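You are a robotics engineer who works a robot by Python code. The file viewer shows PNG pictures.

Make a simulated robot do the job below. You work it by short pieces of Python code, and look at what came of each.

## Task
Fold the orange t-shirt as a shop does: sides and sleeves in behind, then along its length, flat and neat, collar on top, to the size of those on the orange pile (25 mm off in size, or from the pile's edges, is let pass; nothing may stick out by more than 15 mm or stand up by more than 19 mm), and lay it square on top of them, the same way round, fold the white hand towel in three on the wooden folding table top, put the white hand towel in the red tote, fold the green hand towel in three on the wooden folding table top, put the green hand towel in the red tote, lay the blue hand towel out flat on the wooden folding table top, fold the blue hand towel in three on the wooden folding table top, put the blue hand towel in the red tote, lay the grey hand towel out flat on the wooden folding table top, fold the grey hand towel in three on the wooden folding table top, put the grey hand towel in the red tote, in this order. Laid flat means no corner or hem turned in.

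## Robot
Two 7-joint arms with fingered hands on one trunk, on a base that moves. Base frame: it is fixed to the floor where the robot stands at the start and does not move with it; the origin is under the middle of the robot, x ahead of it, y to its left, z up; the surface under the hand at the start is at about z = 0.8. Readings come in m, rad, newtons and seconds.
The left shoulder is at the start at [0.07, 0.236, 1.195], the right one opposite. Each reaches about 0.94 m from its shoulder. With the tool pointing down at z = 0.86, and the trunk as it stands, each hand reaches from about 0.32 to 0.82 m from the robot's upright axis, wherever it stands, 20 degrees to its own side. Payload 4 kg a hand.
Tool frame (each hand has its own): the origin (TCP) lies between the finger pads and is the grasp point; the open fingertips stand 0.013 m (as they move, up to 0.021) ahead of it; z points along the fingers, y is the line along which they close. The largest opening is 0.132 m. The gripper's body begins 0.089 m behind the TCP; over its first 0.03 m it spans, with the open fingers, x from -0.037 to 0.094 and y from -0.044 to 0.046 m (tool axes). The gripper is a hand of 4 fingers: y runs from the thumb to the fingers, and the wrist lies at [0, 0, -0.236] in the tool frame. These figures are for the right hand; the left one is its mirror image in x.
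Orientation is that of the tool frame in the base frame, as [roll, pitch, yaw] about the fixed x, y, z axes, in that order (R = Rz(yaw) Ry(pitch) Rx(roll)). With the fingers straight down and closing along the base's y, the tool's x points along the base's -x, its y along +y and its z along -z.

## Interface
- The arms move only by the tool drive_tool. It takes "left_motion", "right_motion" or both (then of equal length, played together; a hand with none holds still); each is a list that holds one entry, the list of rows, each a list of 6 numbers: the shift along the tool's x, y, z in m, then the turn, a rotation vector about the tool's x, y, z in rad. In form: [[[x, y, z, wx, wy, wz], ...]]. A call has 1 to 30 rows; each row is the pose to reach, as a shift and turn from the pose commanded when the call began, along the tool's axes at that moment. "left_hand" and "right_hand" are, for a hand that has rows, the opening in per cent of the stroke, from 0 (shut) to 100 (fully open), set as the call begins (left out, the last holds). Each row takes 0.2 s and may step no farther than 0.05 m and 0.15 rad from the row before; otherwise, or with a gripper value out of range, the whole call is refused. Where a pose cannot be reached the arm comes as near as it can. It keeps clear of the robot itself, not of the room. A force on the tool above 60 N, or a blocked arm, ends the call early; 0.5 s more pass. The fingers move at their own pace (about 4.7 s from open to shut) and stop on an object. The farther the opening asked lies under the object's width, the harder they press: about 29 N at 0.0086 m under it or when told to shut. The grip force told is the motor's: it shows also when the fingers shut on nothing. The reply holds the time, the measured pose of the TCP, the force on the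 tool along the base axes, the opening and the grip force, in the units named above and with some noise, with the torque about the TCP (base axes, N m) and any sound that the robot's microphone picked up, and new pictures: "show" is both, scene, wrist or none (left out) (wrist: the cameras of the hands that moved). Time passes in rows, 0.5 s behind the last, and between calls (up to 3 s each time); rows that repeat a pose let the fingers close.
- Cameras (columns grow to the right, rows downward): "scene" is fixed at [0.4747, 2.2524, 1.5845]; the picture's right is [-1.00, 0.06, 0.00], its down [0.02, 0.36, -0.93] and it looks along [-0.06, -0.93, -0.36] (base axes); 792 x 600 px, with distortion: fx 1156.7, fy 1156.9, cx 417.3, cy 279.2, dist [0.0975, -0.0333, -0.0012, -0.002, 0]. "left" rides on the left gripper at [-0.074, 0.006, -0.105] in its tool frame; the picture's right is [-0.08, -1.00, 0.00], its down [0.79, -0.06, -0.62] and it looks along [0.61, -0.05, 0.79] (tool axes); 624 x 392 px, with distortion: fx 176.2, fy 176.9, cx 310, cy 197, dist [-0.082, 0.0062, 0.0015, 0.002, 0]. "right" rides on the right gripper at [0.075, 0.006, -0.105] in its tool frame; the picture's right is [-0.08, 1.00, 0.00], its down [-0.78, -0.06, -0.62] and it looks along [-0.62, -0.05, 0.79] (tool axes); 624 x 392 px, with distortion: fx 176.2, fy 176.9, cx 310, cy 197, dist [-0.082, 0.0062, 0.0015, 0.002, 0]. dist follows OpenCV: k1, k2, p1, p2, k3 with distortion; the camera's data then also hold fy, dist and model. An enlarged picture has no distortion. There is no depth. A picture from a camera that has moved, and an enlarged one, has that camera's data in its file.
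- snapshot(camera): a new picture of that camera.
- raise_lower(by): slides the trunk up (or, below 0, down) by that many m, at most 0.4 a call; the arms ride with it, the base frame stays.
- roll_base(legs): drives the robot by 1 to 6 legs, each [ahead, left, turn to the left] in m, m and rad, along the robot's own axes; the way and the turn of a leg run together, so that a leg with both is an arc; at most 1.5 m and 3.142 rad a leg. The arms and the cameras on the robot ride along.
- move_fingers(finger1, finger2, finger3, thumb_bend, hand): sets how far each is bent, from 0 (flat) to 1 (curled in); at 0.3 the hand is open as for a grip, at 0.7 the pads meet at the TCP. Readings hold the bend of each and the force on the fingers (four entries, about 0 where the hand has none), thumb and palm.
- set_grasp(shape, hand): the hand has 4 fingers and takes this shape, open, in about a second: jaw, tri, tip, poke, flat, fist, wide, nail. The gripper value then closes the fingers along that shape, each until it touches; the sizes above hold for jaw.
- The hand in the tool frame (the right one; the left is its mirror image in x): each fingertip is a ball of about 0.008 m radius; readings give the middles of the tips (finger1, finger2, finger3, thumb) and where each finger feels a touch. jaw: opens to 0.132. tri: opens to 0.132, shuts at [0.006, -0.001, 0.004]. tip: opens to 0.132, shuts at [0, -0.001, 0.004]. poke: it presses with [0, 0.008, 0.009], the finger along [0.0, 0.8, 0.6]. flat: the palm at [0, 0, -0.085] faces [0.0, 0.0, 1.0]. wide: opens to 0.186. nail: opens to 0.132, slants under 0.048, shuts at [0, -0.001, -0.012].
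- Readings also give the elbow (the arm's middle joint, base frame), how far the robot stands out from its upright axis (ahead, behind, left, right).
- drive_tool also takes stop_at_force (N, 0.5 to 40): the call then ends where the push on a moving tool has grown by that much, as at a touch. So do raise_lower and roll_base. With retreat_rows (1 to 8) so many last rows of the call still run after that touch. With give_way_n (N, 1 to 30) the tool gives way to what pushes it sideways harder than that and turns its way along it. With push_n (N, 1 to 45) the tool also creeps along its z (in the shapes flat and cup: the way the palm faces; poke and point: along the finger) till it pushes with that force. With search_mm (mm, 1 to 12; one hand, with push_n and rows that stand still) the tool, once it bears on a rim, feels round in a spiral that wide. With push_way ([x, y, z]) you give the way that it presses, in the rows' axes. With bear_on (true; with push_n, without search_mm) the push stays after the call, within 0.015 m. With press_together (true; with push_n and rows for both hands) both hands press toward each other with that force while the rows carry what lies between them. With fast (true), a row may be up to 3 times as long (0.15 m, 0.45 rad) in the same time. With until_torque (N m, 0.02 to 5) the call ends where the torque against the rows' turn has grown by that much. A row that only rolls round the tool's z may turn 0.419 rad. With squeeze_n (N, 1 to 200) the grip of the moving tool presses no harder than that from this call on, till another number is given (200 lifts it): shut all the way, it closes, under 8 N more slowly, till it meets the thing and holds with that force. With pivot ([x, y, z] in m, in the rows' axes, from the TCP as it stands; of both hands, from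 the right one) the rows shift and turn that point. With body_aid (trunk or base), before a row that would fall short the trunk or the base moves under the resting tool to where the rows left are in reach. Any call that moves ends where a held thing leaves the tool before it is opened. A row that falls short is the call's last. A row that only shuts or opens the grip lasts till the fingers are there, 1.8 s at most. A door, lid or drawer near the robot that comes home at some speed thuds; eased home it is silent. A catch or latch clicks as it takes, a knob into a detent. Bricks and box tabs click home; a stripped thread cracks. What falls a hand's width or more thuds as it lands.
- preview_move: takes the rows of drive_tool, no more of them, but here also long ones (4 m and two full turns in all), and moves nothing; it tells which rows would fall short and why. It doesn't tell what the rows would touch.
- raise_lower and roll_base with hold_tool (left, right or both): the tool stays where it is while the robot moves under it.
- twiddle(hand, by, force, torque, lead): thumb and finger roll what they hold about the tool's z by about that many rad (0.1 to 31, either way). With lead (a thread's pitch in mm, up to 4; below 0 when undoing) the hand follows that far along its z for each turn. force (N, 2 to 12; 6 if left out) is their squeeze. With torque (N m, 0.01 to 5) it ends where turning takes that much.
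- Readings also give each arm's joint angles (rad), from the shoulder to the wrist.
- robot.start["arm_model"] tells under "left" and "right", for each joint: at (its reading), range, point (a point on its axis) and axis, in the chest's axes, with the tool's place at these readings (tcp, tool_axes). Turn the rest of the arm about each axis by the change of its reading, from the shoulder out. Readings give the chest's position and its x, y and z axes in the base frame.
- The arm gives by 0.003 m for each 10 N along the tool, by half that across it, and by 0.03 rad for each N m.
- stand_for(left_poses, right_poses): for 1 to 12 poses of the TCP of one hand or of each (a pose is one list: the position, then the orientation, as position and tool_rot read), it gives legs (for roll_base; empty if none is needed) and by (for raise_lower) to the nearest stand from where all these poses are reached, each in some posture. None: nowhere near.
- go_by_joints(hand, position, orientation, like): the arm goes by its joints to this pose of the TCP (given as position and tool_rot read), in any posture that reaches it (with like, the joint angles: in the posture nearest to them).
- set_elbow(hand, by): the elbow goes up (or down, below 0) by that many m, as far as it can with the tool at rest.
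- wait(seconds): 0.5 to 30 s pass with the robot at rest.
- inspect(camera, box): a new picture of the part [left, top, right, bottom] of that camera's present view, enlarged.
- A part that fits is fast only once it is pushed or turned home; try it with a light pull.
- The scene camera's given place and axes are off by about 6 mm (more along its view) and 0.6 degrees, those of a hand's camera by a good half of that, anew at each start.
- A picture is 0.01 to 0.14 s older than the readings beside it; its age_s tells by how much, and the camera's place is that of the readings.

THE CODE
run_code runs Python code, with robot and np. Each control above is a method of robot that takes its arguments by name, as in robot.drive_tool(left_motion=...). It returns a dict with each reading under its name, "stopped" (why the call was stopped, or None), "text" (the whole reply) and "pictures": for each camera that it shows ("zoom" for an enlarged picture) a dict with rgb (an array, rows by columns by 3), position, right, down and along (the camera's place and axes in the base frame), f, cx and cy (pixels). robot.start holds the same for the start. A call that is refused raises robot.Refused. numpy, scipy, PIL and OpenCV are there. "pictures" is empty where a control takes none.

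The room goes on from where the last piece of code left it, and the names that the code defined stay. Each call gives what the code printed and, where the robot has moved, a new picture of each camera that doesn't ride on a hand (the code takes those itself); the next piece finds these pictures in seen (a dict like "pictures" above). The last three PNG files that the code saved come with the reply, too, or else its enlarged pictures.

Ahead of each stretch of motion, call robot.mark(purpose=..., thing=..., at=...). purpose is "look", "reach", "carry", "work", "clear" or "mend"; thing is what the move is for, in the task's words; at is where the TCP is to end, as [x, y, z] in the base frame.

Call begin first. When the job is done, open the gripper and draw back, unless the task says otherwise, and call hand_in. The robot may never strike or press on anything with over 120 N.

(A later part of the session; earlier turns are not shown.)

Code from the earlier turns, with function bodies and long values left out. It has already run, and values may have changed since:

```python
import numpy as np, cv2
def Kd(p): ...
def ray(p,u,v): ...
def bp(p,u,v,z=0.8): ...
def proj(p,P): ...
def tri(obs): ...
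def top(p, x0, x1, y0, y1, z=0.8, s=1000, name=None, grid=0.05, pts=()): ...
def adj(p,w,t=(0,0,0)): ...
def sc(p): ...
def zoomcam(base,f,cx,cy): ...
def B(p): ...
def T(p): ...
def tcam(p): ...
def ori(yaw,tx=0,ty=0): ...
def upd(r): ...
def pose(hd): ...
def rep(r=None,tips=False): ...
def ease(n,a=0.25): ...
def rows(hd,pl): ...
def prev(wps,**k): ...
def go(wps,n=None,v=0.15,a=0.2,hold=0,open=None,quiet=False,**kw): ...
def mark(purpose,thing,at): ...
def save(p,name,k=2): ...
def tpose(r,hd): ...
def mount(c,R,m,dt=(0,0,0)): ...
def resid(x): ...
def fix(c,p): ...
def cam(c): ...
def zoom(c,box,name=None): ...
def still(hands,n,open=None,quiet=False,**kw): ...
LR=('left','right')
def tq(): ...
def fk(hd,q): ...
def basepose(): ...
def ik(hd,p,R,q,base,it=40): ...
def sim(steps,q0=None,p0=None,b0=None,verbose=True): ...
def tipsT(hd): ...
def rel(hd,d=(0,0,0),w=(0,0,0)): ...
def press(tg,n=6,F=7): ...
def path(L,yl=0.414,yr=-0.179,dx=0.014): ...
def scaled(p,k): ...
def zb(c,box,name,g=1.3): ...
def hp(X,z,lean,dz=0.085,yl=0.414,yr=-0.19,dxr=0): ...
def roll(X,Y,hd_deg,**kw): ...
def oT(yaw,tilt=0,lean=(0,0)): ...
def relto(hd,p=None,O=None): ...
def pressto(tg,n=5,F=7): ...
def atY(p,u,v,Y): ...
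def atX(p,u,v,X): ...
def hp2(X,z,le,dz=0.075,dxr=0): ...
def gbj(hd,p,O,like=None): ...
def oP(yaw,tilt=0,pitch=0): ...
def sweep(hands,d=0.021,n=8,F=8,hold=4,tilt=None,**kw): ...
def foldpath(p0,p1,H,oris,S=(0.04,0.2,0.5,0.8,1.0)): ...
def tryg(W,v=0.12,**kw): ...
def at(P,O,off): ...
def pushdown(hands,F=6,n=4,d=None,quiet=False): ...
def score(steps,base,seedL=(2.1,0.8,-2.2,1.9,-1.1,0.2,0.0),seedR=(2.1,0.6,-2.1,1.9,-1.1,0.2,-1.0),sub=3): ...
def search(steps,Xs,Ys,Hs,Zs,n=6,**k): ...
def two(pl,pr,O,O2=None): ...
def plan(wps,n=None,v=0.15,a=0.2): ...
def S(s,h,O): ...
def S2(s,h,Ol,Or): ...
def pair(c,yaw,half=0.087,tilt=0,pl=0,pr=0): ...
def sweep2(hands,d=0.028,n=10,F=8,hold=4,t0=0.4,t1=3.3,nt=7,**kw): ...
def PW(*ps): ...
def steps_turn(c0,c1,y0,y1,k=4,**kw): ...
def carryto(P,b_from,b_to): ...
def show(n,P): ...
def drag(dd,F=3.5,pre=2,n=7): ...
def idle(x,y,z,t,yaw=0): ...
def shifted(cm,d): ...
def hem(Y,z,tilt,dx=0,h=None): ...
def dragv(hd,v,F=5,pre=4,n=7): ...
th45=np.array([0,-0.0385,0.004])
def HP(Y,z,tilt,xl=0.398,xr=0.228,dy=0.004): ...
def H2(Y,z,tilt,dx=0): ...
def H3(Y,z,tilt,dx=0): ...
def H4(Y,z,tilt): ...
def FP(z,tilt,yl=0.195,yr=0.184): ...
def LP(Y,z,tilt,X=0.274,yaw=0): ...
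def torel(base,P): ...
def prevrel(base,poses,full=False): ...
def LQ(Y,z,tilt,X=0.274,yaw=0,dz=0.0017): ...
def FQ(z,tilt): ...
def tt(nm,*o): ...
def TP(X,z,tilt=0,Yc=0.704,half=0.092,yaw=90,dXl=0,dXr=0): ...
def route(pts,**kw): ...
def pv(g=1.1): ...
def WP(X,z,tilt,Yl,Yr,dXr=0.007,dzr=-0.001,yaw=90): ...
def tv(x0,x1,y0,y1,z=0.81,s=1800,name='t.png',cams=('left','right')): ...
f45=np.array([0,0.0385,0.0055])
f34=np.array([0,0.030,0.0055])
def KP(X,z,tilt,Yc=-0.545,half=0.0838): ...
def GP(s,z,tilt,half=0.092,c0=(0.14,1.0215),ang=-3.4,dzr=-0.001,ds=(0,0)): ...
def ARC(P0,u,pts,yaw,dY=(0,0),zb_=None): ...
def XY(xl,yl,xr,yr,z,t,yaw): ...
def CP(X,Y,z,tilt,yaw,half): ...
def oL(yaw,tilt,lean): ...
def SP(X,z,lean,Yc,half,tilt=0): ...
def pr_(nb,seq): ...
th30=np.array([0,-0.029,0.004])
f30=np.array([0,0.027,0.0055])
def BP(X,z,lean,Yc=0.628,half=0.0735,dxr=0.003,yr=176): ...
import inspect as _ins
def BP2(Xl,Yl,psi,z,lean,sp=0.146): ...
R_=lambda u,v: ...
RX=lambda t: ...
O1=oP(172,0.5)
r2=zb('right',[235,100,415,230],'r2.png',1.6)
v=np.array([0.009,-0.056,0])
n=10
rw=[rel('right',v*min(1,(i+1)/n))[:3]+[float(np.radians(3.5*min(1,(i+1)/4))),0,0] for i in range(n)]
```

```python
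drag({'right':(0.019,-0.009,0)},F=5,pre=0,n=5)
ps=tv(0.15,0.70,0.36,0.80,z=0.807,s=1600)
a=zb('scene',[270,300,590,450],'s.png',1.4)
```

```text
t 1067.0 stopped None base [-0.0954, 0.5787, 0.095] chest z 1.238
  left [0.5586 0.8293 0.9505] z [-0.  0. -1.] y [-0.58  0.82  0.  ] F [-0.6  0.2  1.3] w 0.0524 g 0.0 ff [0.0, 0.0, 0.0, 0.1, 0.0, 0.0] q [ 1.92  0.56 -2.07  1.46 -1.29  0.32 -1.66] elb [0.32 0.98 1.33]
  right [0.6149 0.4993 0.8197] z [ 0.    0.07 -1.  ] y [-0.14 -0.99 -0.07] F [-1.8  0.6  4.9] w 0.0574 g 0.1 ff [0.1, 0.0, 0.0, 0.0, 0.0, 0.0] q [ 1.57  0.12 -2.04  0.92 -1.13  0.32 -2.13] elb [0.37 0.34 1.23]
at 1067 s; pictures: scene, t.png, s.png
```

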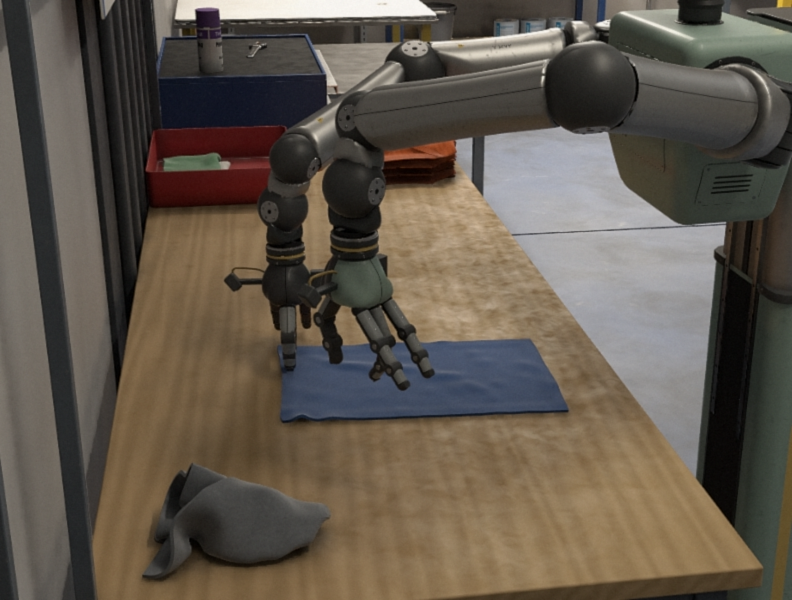

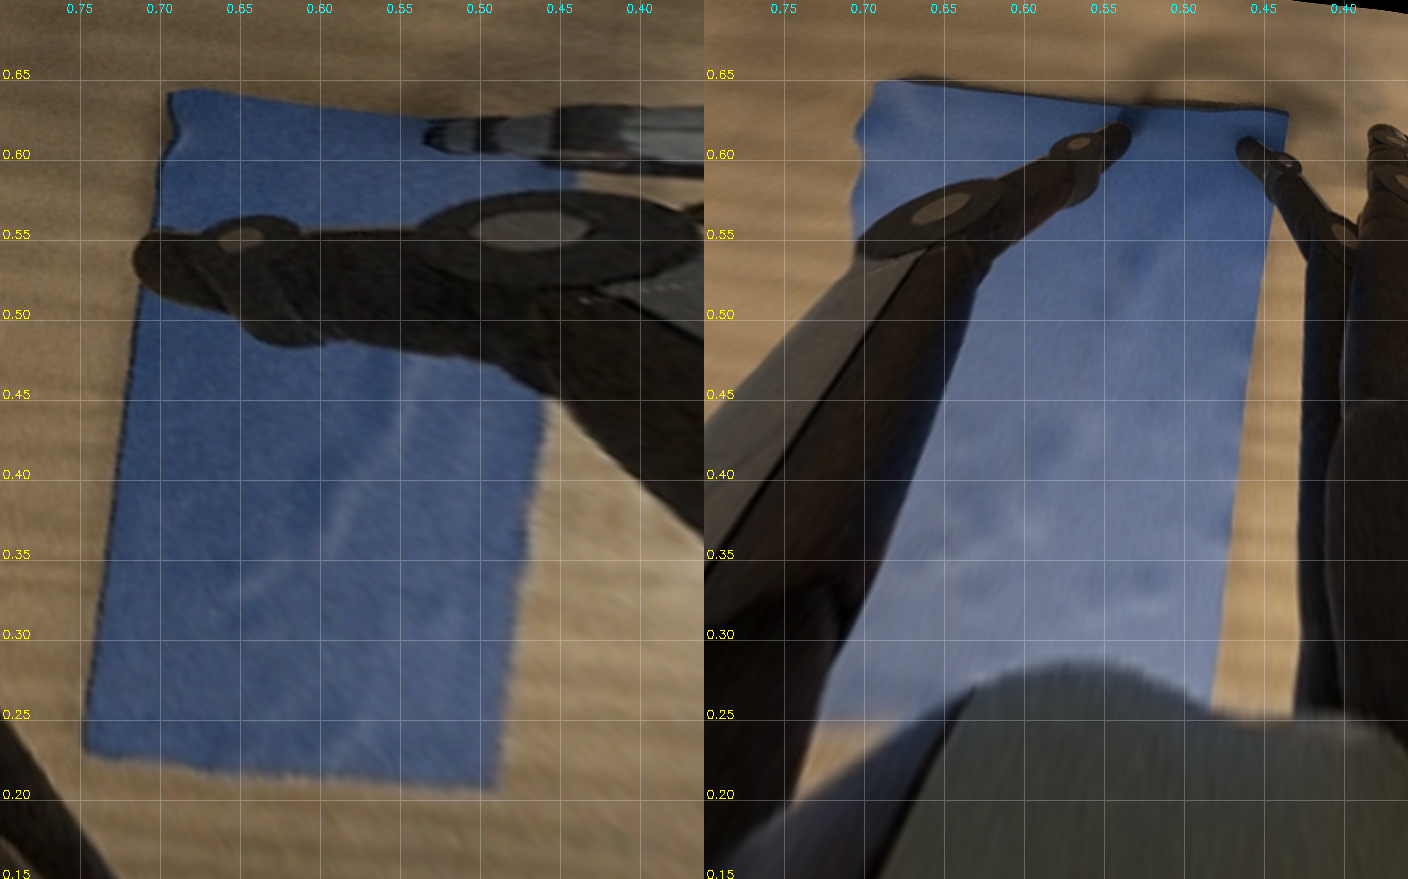

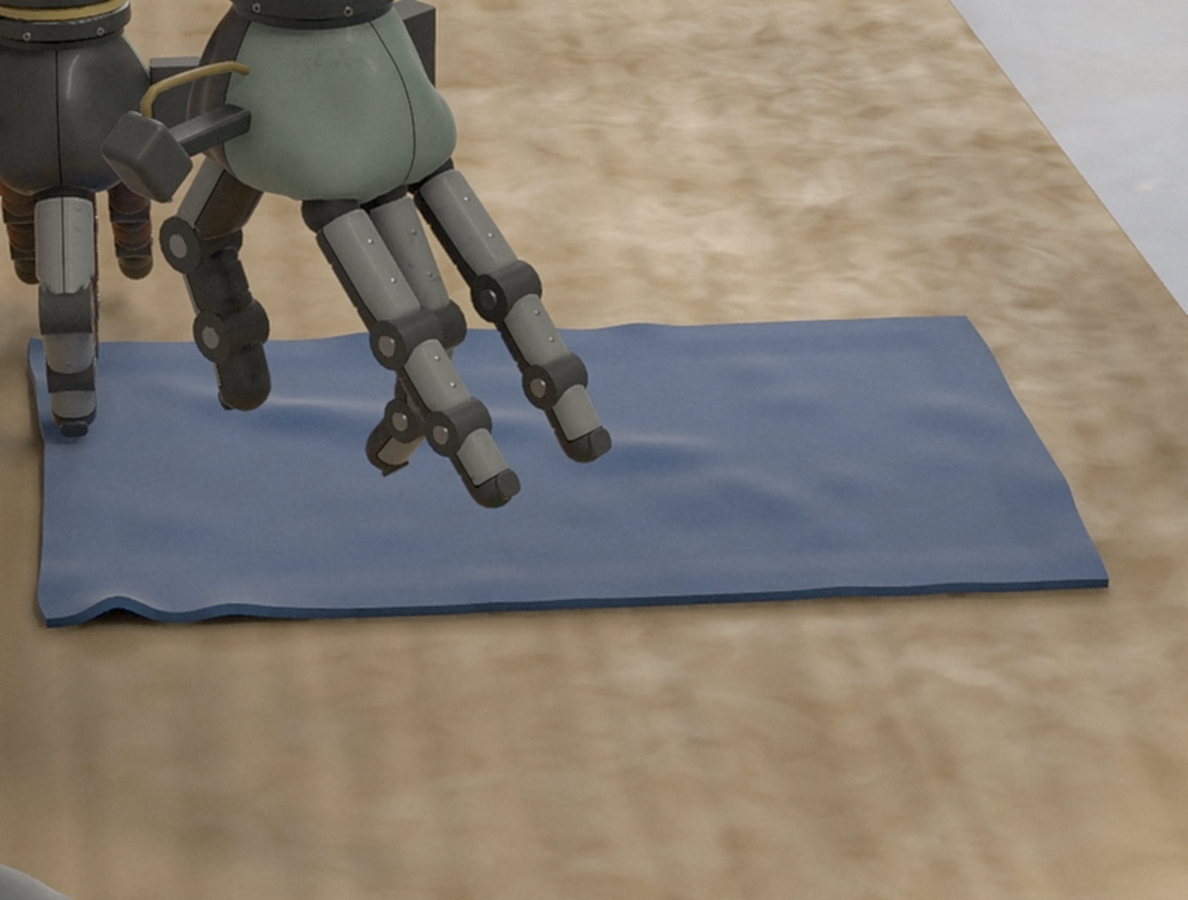

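```python
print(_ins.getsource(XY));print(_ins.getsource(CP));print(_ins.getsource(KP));print(th45,f45,f34,th30,f30)
cA=np.array([0.645,0.694]);cD=np.array([0.629,0.435])
ys=85
W={'left':[(np.array([0.59,0.75,0.95]),oP(60,-1)),(np.array([0.612,0.662,0.92]),oP(ys,-3))],
   'right':[(pose('right')[0]+[0,0,0.04],oP(168,2)),(np.array([0.605,0.48,0.90]),oP(130,0)),(np.array([0.60,0.477,0.92]),oP(ys,-3))]}
prev(W)
pr_(basepose(),[XY(0.622,0.654,0.611,0.479,0.90,-3,ys),XY(0.622,0.654,0.611,0.479,0.818,-3,ys),XY(0.648,0.652,0.637,0.477,0.818,-5,ys)])
```

```text
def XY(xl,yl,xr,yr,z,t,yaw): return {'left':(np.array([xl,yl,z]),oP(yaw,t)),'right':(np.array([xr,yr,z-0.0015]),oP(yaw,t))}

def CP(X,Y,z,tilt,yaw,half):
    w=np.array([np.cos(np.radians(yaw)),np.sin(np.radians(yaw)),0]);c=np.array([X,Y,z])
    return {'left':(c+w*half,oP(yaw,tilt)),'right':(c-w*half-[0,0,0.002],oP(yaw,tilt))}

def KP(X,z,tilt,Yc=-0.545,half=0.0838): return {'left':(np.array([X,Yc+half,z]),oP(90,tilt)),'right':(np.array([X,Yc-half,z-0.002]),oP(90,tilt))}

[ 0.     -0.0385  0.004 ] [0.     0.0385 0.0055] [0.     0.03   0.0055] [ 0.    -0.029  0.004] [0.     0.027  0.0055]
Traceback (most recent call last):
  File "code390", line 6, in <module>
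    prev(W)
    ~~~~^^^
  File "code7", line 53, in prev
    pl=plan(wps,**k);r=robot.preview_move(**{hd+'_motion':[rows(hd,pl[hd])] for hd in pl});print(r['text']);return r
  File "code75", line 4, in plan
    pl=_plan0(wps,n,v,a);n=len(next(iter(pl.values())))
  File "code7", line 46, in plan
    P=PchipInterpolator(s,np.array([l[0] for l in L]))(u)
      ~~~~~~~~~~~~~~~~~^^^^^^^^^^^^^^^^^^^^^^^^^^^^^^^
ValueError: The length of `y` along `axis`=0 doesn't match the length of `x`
at 1067 s; pictures: none, as the robot has not moved
```

```python
W={'left':[(np.array([0.565,0.815,0.95]),oP(40,0)),(np.array([0.59,0.75,0.94]),oP(62,-1)),(np.array([0.612,0.665,0.92]),oP(ys,-3))],
   'right':[(pose('right')[0]+[0,0,0.04],oP(168,2)),(np.array([0.605,0.48,0.90]),oP(130,0)),(np.array([0.60,0.477,0.92]),oP(ys,-3))]}
prev(W,a=0.3)
pr_(basepose(),[XY(0.622,0.654,0.611,0.479,0.90,-3,ys),XY(0.622,0.654,0.611,0.479,0.818,-3,ys),XY(0.648,0.652,0.637,0.477,0.818,-5,ys)])
```

```text
every row is in reach
left fingertips at the last pose, as now bent (base frame): [[0.447, 0.741, 0.938], [0.515, 0.718, 0.916], [0.448, 0.695, 0.937], [0.585, 0.719, 0.915]]
right fingertips at the last pose, as now bent (base frame): [[0.453, 0.507, 0.935], [0.515, 0.53, 0.914], [0.451, 0.553, 0.935], [0.591, 0.531, 0.912]]
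[-0.042, 0.585, 0.193, 1.238] left hand would fall short: row 3 (row 3: joint 3 at its end (1 is at the shoulder); short by 0.015 m and 0.017 rad; another posture of the  | right hand would fall short: row 3 (row 3: the arm would meet the other arm; short by 0.003 m and 0.0 rad; another posture of the arm reache
at 1067 s; pictures: scene
```

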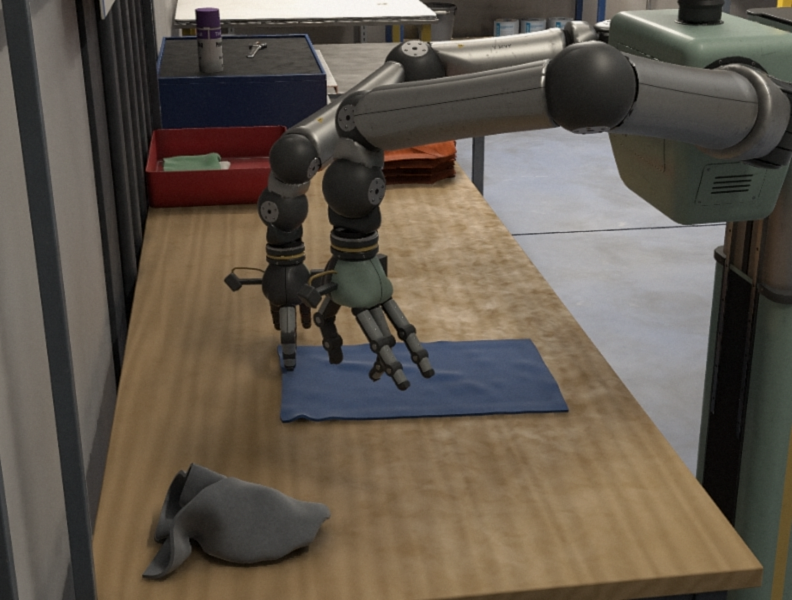

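```python
th40=np.array([0,-0.0355,0.003])
Oc=oP(80,-8);pc,_=at((0.6365,0.6835,0.822),Oc,th40)
mark('work','blue hand towel',tuple(pc.round(3)))
W={'left':[(np.array([0.565,0.81,0.945]),oP(42,-1)),(np.array([0.59,0.735,0.90]),oP(66,-5)),(pc+[0,0,0.012],Oc)],
   'right':[(pose('right')[0]+[0,0,0.04],oP(168,2)),(np.array([0.605,0.48,0.90]),oP(130,0)),(np.array([0.60,0.477,0.92]),oP(ys,-3))]}
tryg(W,v=0.12,a=0.3,open=40)
print(tipsT('left').round(4))
ps=tv(0.45,0.70,0.55,0.80,z=0.807,s=2600)
```

```text
t 1073.7 stopped None base [-0.0954, 0.5787, 0.095] chest z 1.239
  left [0.6023 0.6899 0.8419] z [-0.13  0.02 -0.99] y [-0.98  0.17  0.13] F [-0.4  0.1  1.5] w 0.0524 g 0.0 ff [0.1, 0.0, 0.0, 0.0, 0.0, 0.0] q [ 1.59 -0.04 -2.17  0.66 -1.31  0.55 -1.03] elb [0.37 0.78 1.23]
  right [0.5997 0.4774 0.9179] z [-0.05  0.01 -1.  ] y [-1.    0.08  0.05] F [0.  0.3 0.4] w 0.053 g 0.1 ff [0.1, 0.0, 0.0, 0.0, 0.0, 0.0] q [ 1.78  0.15 -2.08  1.05 -1.28  0.45 -0.59] elb [0.37 0.32 1.3 ]
[[0.5073 0.7306 0.8686]
 [0.5689 0.6962 0.8411]
 [0.5006 0.6843 0.8671]
 [0.6365 0.6842 0.8343]]
at 1074 s; pictures: scene, t.png
```

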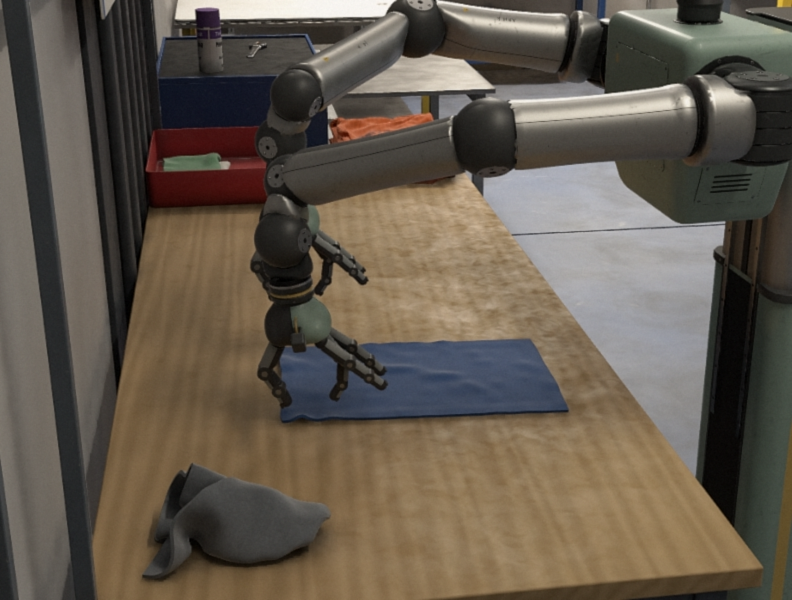

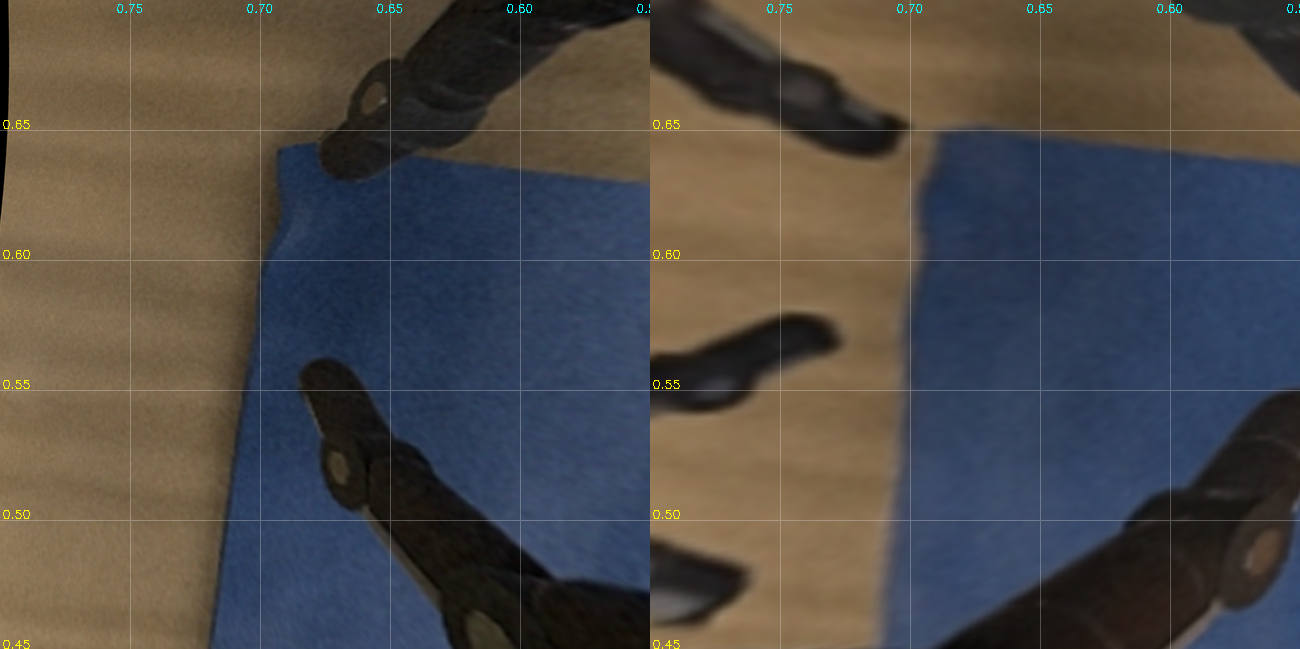

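```python
pc,_=at((0.634,0.683,0.8165),Oc,th40)
go({'left':[(pc,Oc)]},n=2,quiet=True)
drag({'left':(0.008,0.0,0)},F=5.5,pre=3,n=3)
mark('clear','blue hand towel',(0.612,0.655,0.92))
p_=pose('left')[0]
tryg({'left':[(p_+[0,0,0.03],Oc),(np.array([0.615,0.658,0.92]),oP(ys,-3))]},v=0.10)
a=zb('scene',[270,300,590,450],'s.png',1.4)
ps=tv(0.18,0.70,0.38,0.80,z=0.807,s=1700)
```

```text
t 1076.2 stopped None base [-0.0954, 0.5787, 0.095] chest z 1.239
  left [0.6086 0.6889 0.8219] z [-0.14  0.02 -0.99] y [-0.98  0.17  0.14] F [-2.4  0.2  6.3] w 0.0515 g 0.0 ff [0.0, 0.0, 0.1, 0.1, 0.0, 0.0] q [ 1.52 -0.13 -2.32  0.48 -1.27  0.69 -1.06] elb [0.37 0.75 1.2 ]
  right [0.5995 0.4771 0.9178] z [-0.05  0.01 -1.  ] y [-1.    0.08  0.05] F [0.2 1.  0.4] w 0.053 g 0.0 ff [0.1, 0.0, 0.1, 0.0, 0.1, 0.0] q [ 1.78  0.15 -2.08  1.04 -1.28  0.46 -0.59] elb [0.37 0.32 1.3 ]
t 1078.8 stopped None base [-0.0954, 0.5787, 0.095] chest z 1.2393
  left [0.6146 0.6575 0.9192] z [-0.06  0.   -1.  ] y [-0.99  0.09  0.06] F [-0.5 -0.1  1.5] w 0.053 g 0.0 ff [0.0, 0.0, 0.1, 0.0, 0.0, 0.1] q [ 1.75 -0.01 -2.13  0.83 -1.3   0.55 -0.81] elb [0.37 0.79 1.29]
  right [0.5997 0.4772 0.9178] z [-0.05  0.01 -1.  ] y [-1.    0.08  0.05] F [-0.4  0.2  0.2] w 0.053 g 0.1 ff [0.0, 0.1, 0.0, 0.1, 0.0, 0.1] q [ 1.78  0.15 -2.08  1.05 -1.28  0.45 -0.59] elb [0.37 0.32 1.3 ]
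at 1079 s; pictures: scene, s.png, t.png
```

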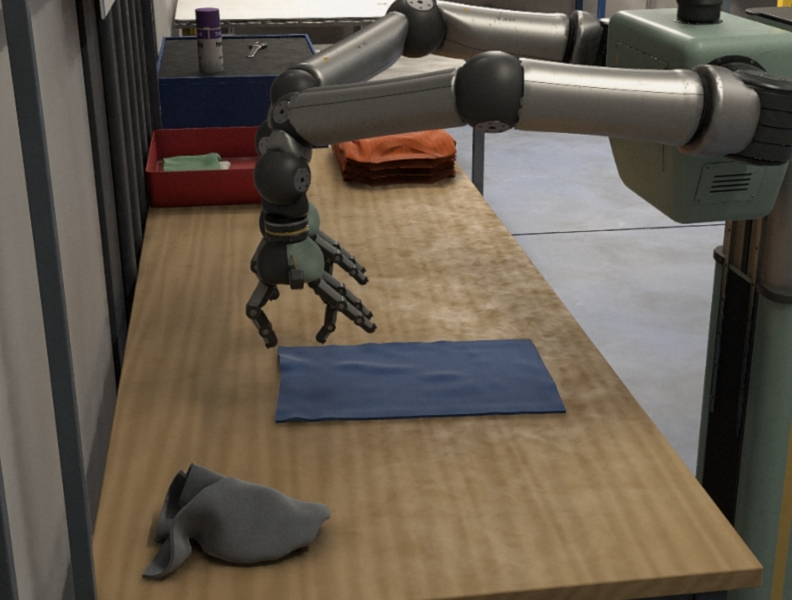

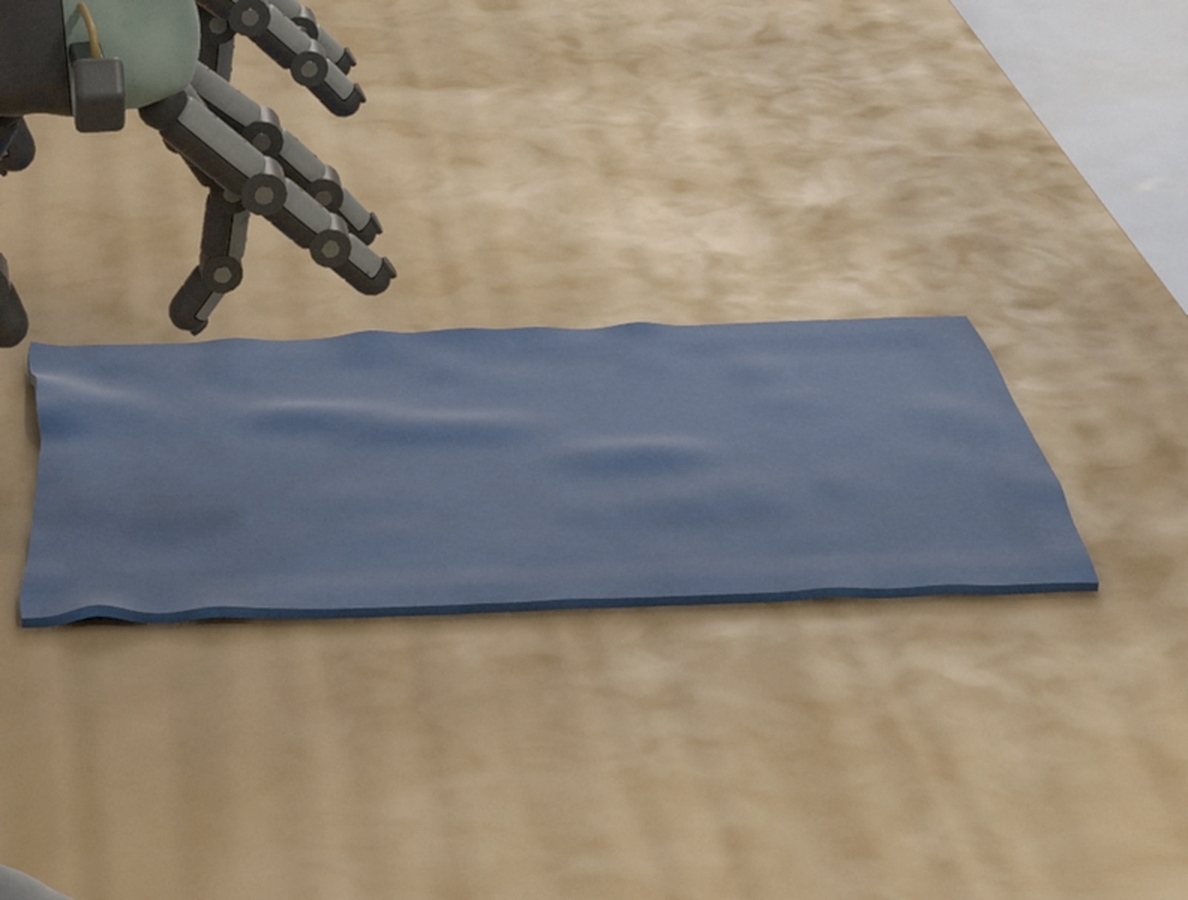

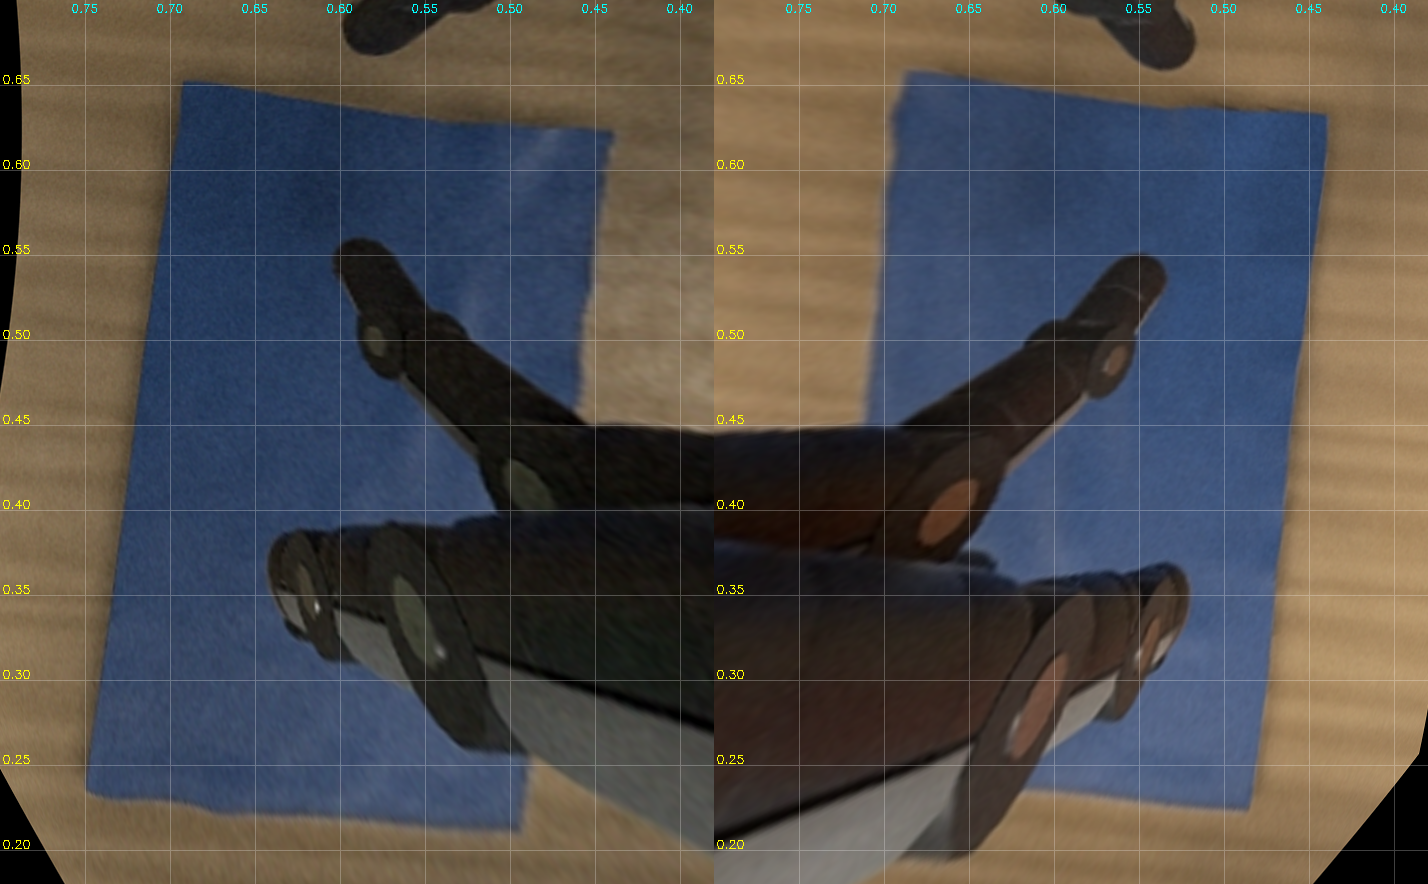

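```python
ys=84
Pp={'left':(np.array([0.6247,0.653,0.821]),oP(ys,-3)),'right':(np.array([0.6127,0.482,0.8195]),oP(ys,-2.6))}
print(prev(PW(Pp,{h:(Pp[h][0]-[0,0,0.008],Pp[h][1]) for h in LR}))['text'][:0])
mark('reach','blue hand towel',(0.619,0.567,0.82))
tryg(PW({h:(Pp[h][0]+[0,0,0.03],Pp[h][1]) for h in LR},Pp),v=0.10,open=40)
print(tipsT('left').round(4),tipsT('right').round(4))
l,r=pv(1.4)
```

```text
every row is in reach
left fingertips at the last pose, as now bent (base frame): [[0.46, 0.732, 0.831], [0.528, 0.709, 0.81], [0.461, 0.686, 0.83], [0.598, 0.708, 0.808]]
right fingertips at the last pose, as now bent (base frame): [[0.464, 0.515, 0.828], [0.531, 0.537, 0.808], [0.465, 0.561, 0.829], [0.602, 0.536, 0.806]]

t 1081.2 stopped None base [-0.0954, 0.5787, 0.095] chest z 1.2393
  left [0.6248 0.6545 0.8208] z [-0.05  0.01 -1.  ] y [-0.99  0.1   0.05] F [-0.5 -0.1  1.8] w 0.053 g 0.1 ff [0.0, 0.0, 0.1, 0.0, 0.1, 0.0] q [ 1.55 -0.14 -2.28  0.57 -1.16  0.6  -0.85] elb [0.37 0.75 1.21]
  right [0.6136 0.4828 0.8197] z [-0.04  0.01 -1.  ] y [-0.99  0.11  0.04] F [-0.3  0.6  0.4] w 0.053 g 0.1 ff [0.0, 0.1, 0.0, 0.0, 0.0, 0.0] q [ 1.59  0.05 -2.15  0.83 -1.16  0.42 -0.61] elb [0.37 0.36 1.23]
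[[0.5253 0.6883 0.8391]
 [0.5913 0.6584 0.8172]
 [0.522  0.6416 0.8375]
 [0.6599 0.6506 0.816 ]] [[0.5088 0.4715 0.8368]
 [0.5789 0.4868 0.8158]
 [0.5144 0.5176 0.8373]
 [0.6491 0.478  0.8141]]
at 1081 s; pictures: scene, lr.png
```

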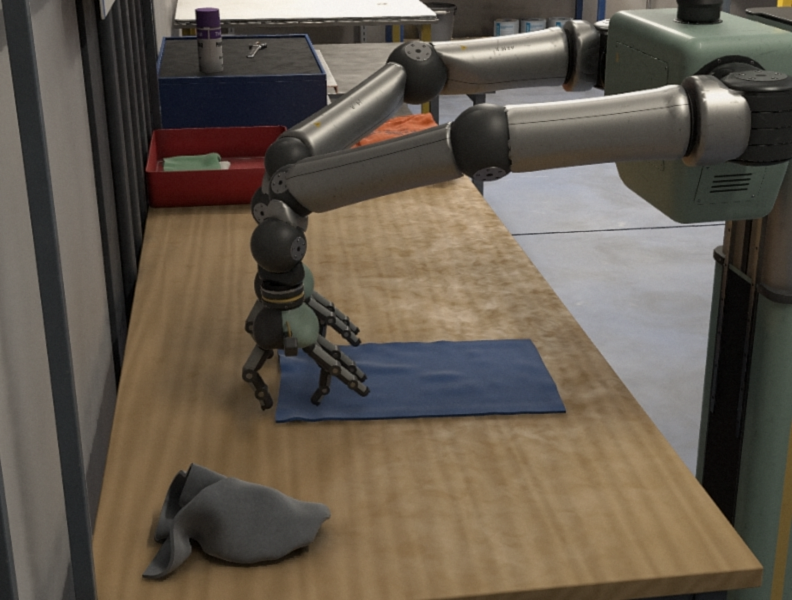

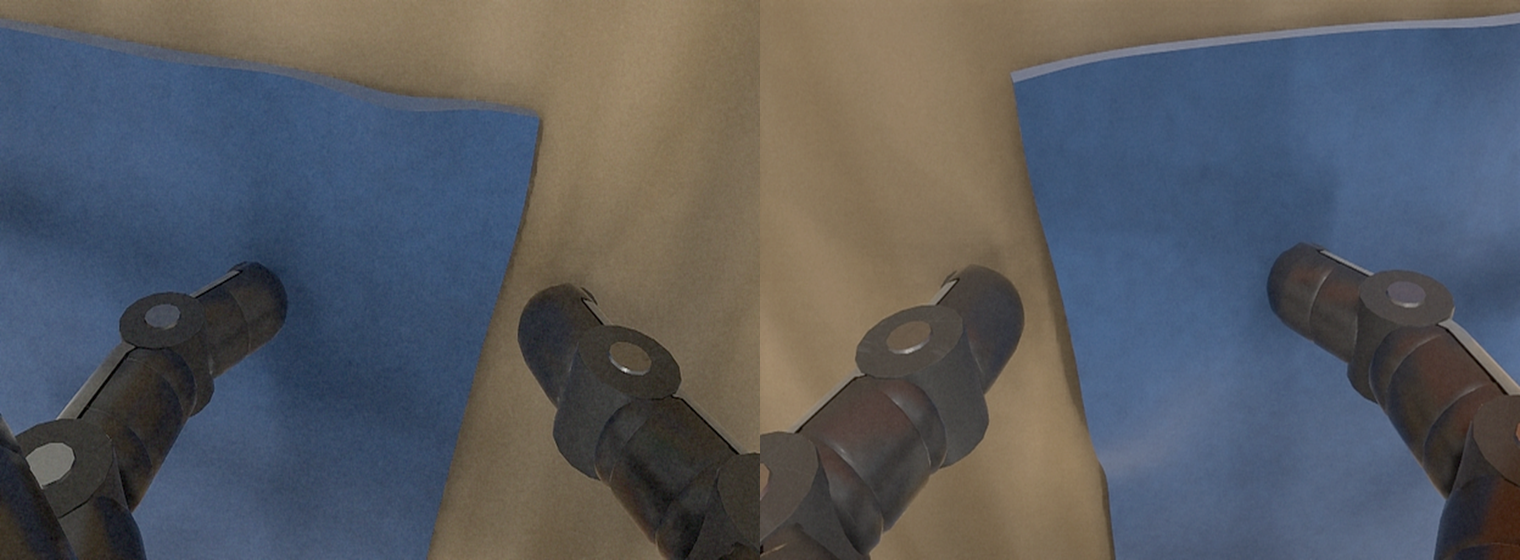

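```python
mark('work','blue hand towel',(0.593,0.57,0.817))
pressto({h:(None,Pp[h][1]) for h in LR},5,7)
print(tipsT('left').round(4),tipsT('right').round(4))
```

```text
t 1082.3 stopped None base [-0.0954, 0.5787, 0.095] chest z 1.2394
  left [0.6243 0.654  0.8168] z [-0.05  0.   -1.  ] y [-0.99  0.1   0.05] F [-0.5  0.8  6.2] w 0.0532 g 0.1 ff [0.0, 0.1, 0.0, 0.1, 3.3, 0.0] q [ 1.54 -0.14 -2.3   0.55 -1.15  0.61 -0.85] elb [0.37 0.75 1.21]
  right [0.6139 0.4826 0.8157] z [-0.04 -0.   -1.  ] y [-0.99  0.1   0.04] F [-0.  -0.5  6.9] w 0.0532 g 0.0 ff [0.1, 0.1, 0.1, 0.0, 5.7, 0.0] q [ 1.58  0.04 -2.16  0.81 -1.15  0.42 -0.62] elb [0.37 0.36 1.23]
   left tool torque [ 0.21 -0.01 -0.02] tool F [-0.7  0.9 -6.2]
   right tool torque [0.29 0.06 0.03] tool F [ 0.5  0.2 -6.9]
[[0.5248 0.688  0.8351]
 [0.5908 0.6579 0.8133]
 [0.5215 0.6413 0.8339]
 [0.6593 0.6502 0.8119]] [[0.5092 0.47   0.8323]
 [0.5791 0.4861 0.8116]
 [0.5141 0.5162 0.8323]
 [0.6488 0.4793 0.8112]]
at 1082 s; pictures: scene
```

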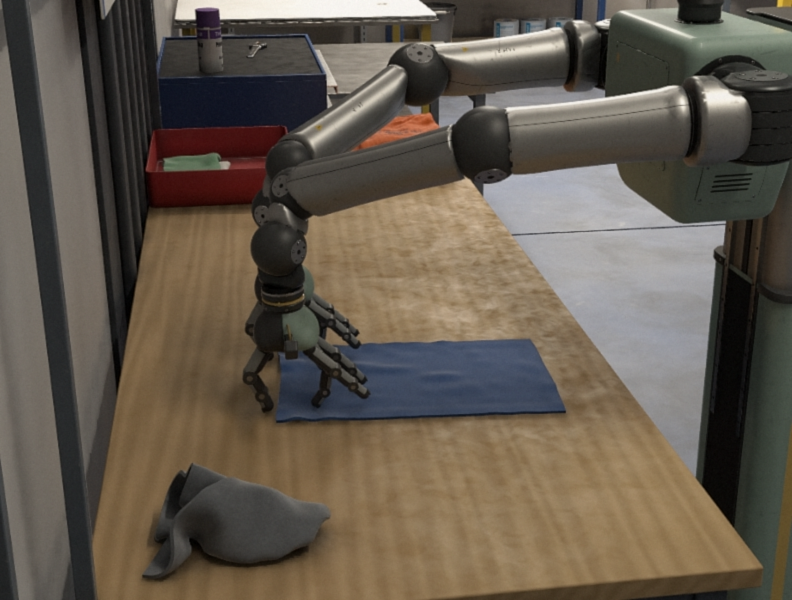

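```python
sweep2(LR,d=-0.027,n=10,F=7,hold=4,t0=-0.3,t1=-2.4)
l,r=pv(1.4)
```

```text
t 1085.7 stopped None base [-0.0954, 0.5787, 0.095] chest z 1.2392
  left [0.5959 0.6569 0.8179] z [-0.09  0.01 -1.  ] y [-0.99  0.11  0.09] F [-0.8 -1.4  5.9] w 0.004 g 29.6 ff [0.1, 0.0, 0.0, 0.0, 0.0, 0.0] q [ 1.57 -0.05 -2.18  0.74 -1.2   0.5  -0.82] elb [0.37 0.78 1.22]
    tips [[-0.0236, 0.0893, -0.0017], [0.0002, 0.0038, 0.0053], [0.0224, 0.0903, -0.0033], [0.0003, -0.0159, 0.0032]] [0.14, 0.71, 0.14, 0.65]
  right [0.5867 0.486  0.8162] z [-0.08  0.   -1.  ] y [-0.99  0.1   0.08] F [0.2 1.8 6.5] w 0.0011 g 29.8 ff [0.0, 0.2, 0.0, 0.0, 2.6, 0.1] q [ 1.59  0.09 -2.11  0.93 -1.18  0.4  -0.58] elb [0.38 0.34 1.23]
    tips [[0.0231, 0.0984, -0.0082], [0.0, 0.0061, 0.0044], [-0.0228, 0.0961, -0.0056], [0.0, -0.0133, 0.0035]] [0.06, 0.71, 0.07, 0.68]
at 1086 s; pictures: scene, lr.png
```

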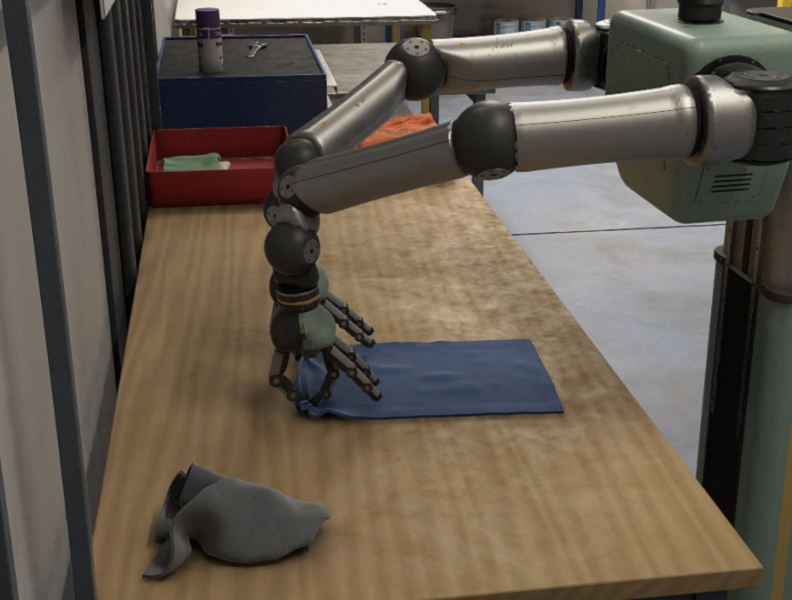

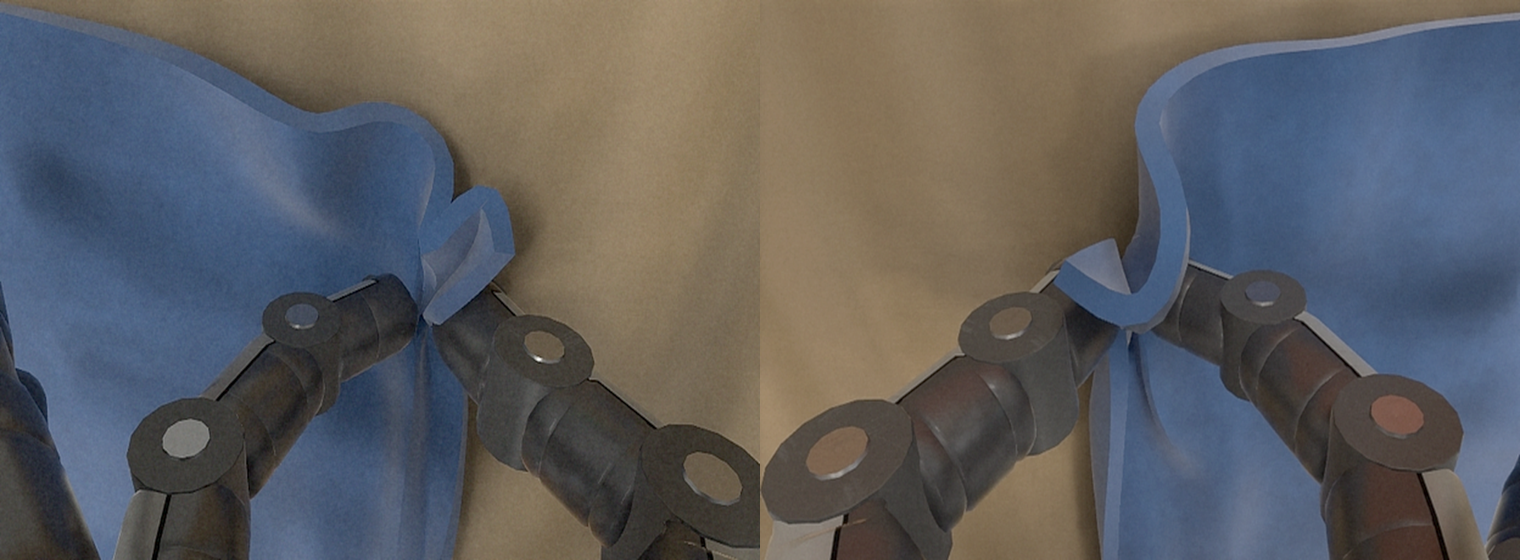

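```python
P0={h:pose(h)[0] for h in LR};u=(-0.992,0.126)
arc=ARC(P0,u,[(0.011,0.843,-4),(0.045,0.880,0),(0.086,0.896,4),(0.127,0.876,6),(0.149,0.847,6),(0.157,0.826,5)],ys)
mark('work','blue hand towel',tuple(((arc[-1]['left'][0]+arc[-1]['right'][0])/2).round(3)))
tryg(PW(*arc),v=0.10)
a=zb('scene',[300,300,590,450],'s.png',1.4)
ps=tv(0.18,0.60,0.40,0.80,z=0.812,s=1700)
```

```text
t 1089.5 stopped None base [-0.0953, 0.5787, 0.095] chest z 1.2377
  left [0.4401 0.6773 0.8259] z [ 0.09 -0.02 -1.  ] y [-0.99  0.11 -0.09] F [ 0.6 -1.   5.6] w 0.0037 g 29.4 ff [0.1, 0.0, 0.1, 0.1, 0.0, 0.0] q [ 1.65  0.42 -1.99  1.87 -1.15 -0.13 -0.26] elb [0.35 0.94 1.25]
  right [0.4299 0.5048 0.8224] z [ 0.09 -0.01 -1.  ] y [-0.99  0.11 -0.09] F [0.2 0.8 1.3] w 0.0018 g 28.9 ff [0.0, 0.0, 0.0, 0.1, 0.0, 0.1] q [ 1.63  0.37 -1.98  1.87 -1.18 -0.15  0.02] elb [0.36 0.25 1.25]
at 1090 s; pictures: scene, s.png, t.png
```

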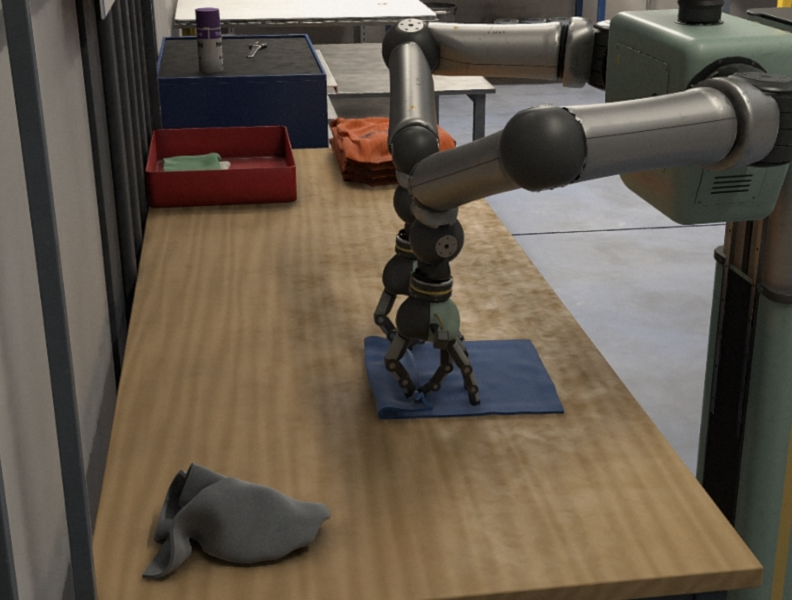

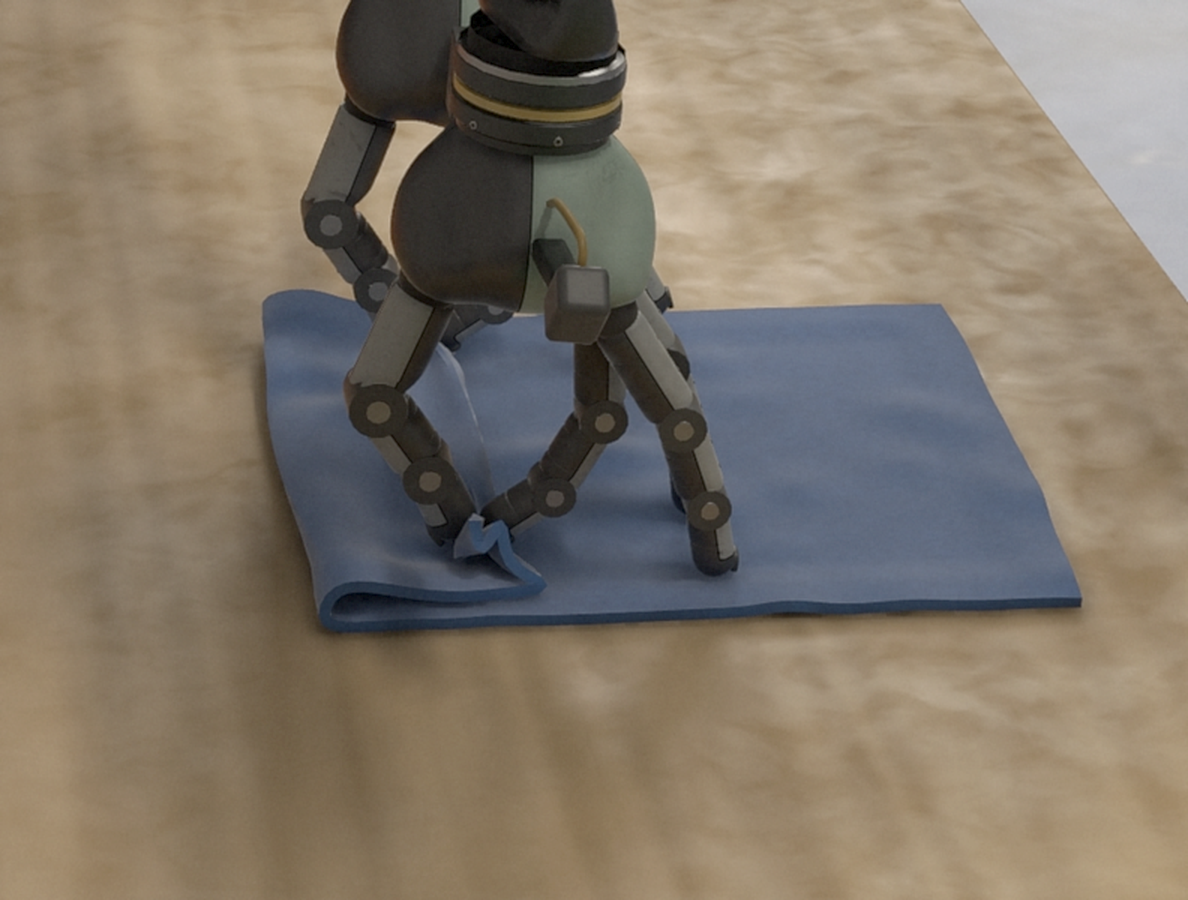

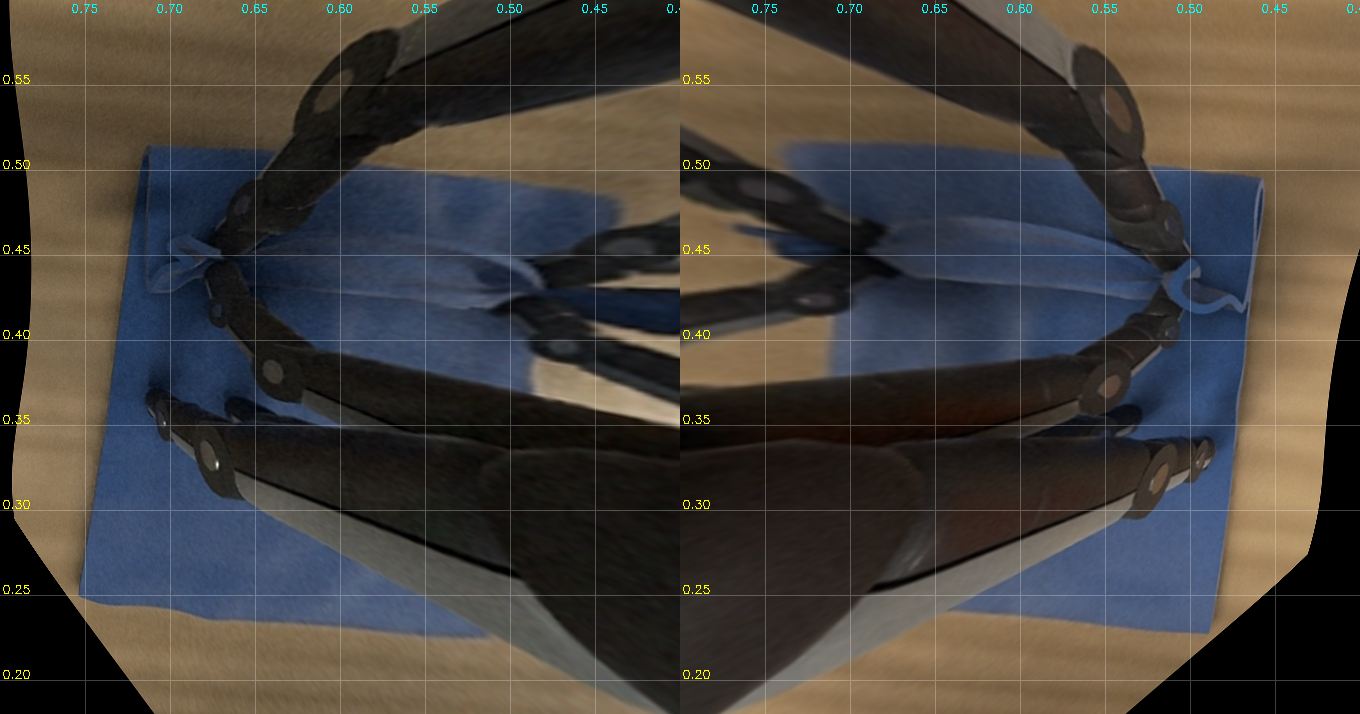

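```python
mark('clear','blue hand towel',(0.435,0.59,0.826))
still(LR,5,open=45)
a=zb('scene',[340,310,540,440],'s.png',1.4)
ps=tv(0.28,0.56,0.42,0.78,z=0.812,s=1900)
```

```text
t 1093.0 stopped None base [-0.0954, 0.5787, 0.095] chest z 1.2377
  left [0.4427 0.6759 0.8265] z [ 0.08 -0.01 -1.  ] y [-0.99  0.11 -0.09] F [-0.5 -0.2  1.5] w 0.0605 g 0.0 ff [0.0, 0.0, 0.2, 0.1, 0.0, 0.1] q [ 1.65  0.41 -1.99  1.86 -1.15 -0.12 -0.26] elb [0.35 0.93 1.25]
  right [0.43   0.5046 0.822 ] z [ 0.09 -0.01 -1.  ] y [-0.99  0.11 -0.09] F [-0.2 -0.1  0.1] w 0.0596 g 0.0 ff [0.0, 0.1, 0.0, 0.1, 0.1, 0.0] q [ 1.63  0.37 -1.98  1.87 -1.18 -0.15  0.02] elb [0.36 0.25 1.25]
at 1093 s; pictures: scene, s.png, t.png
```

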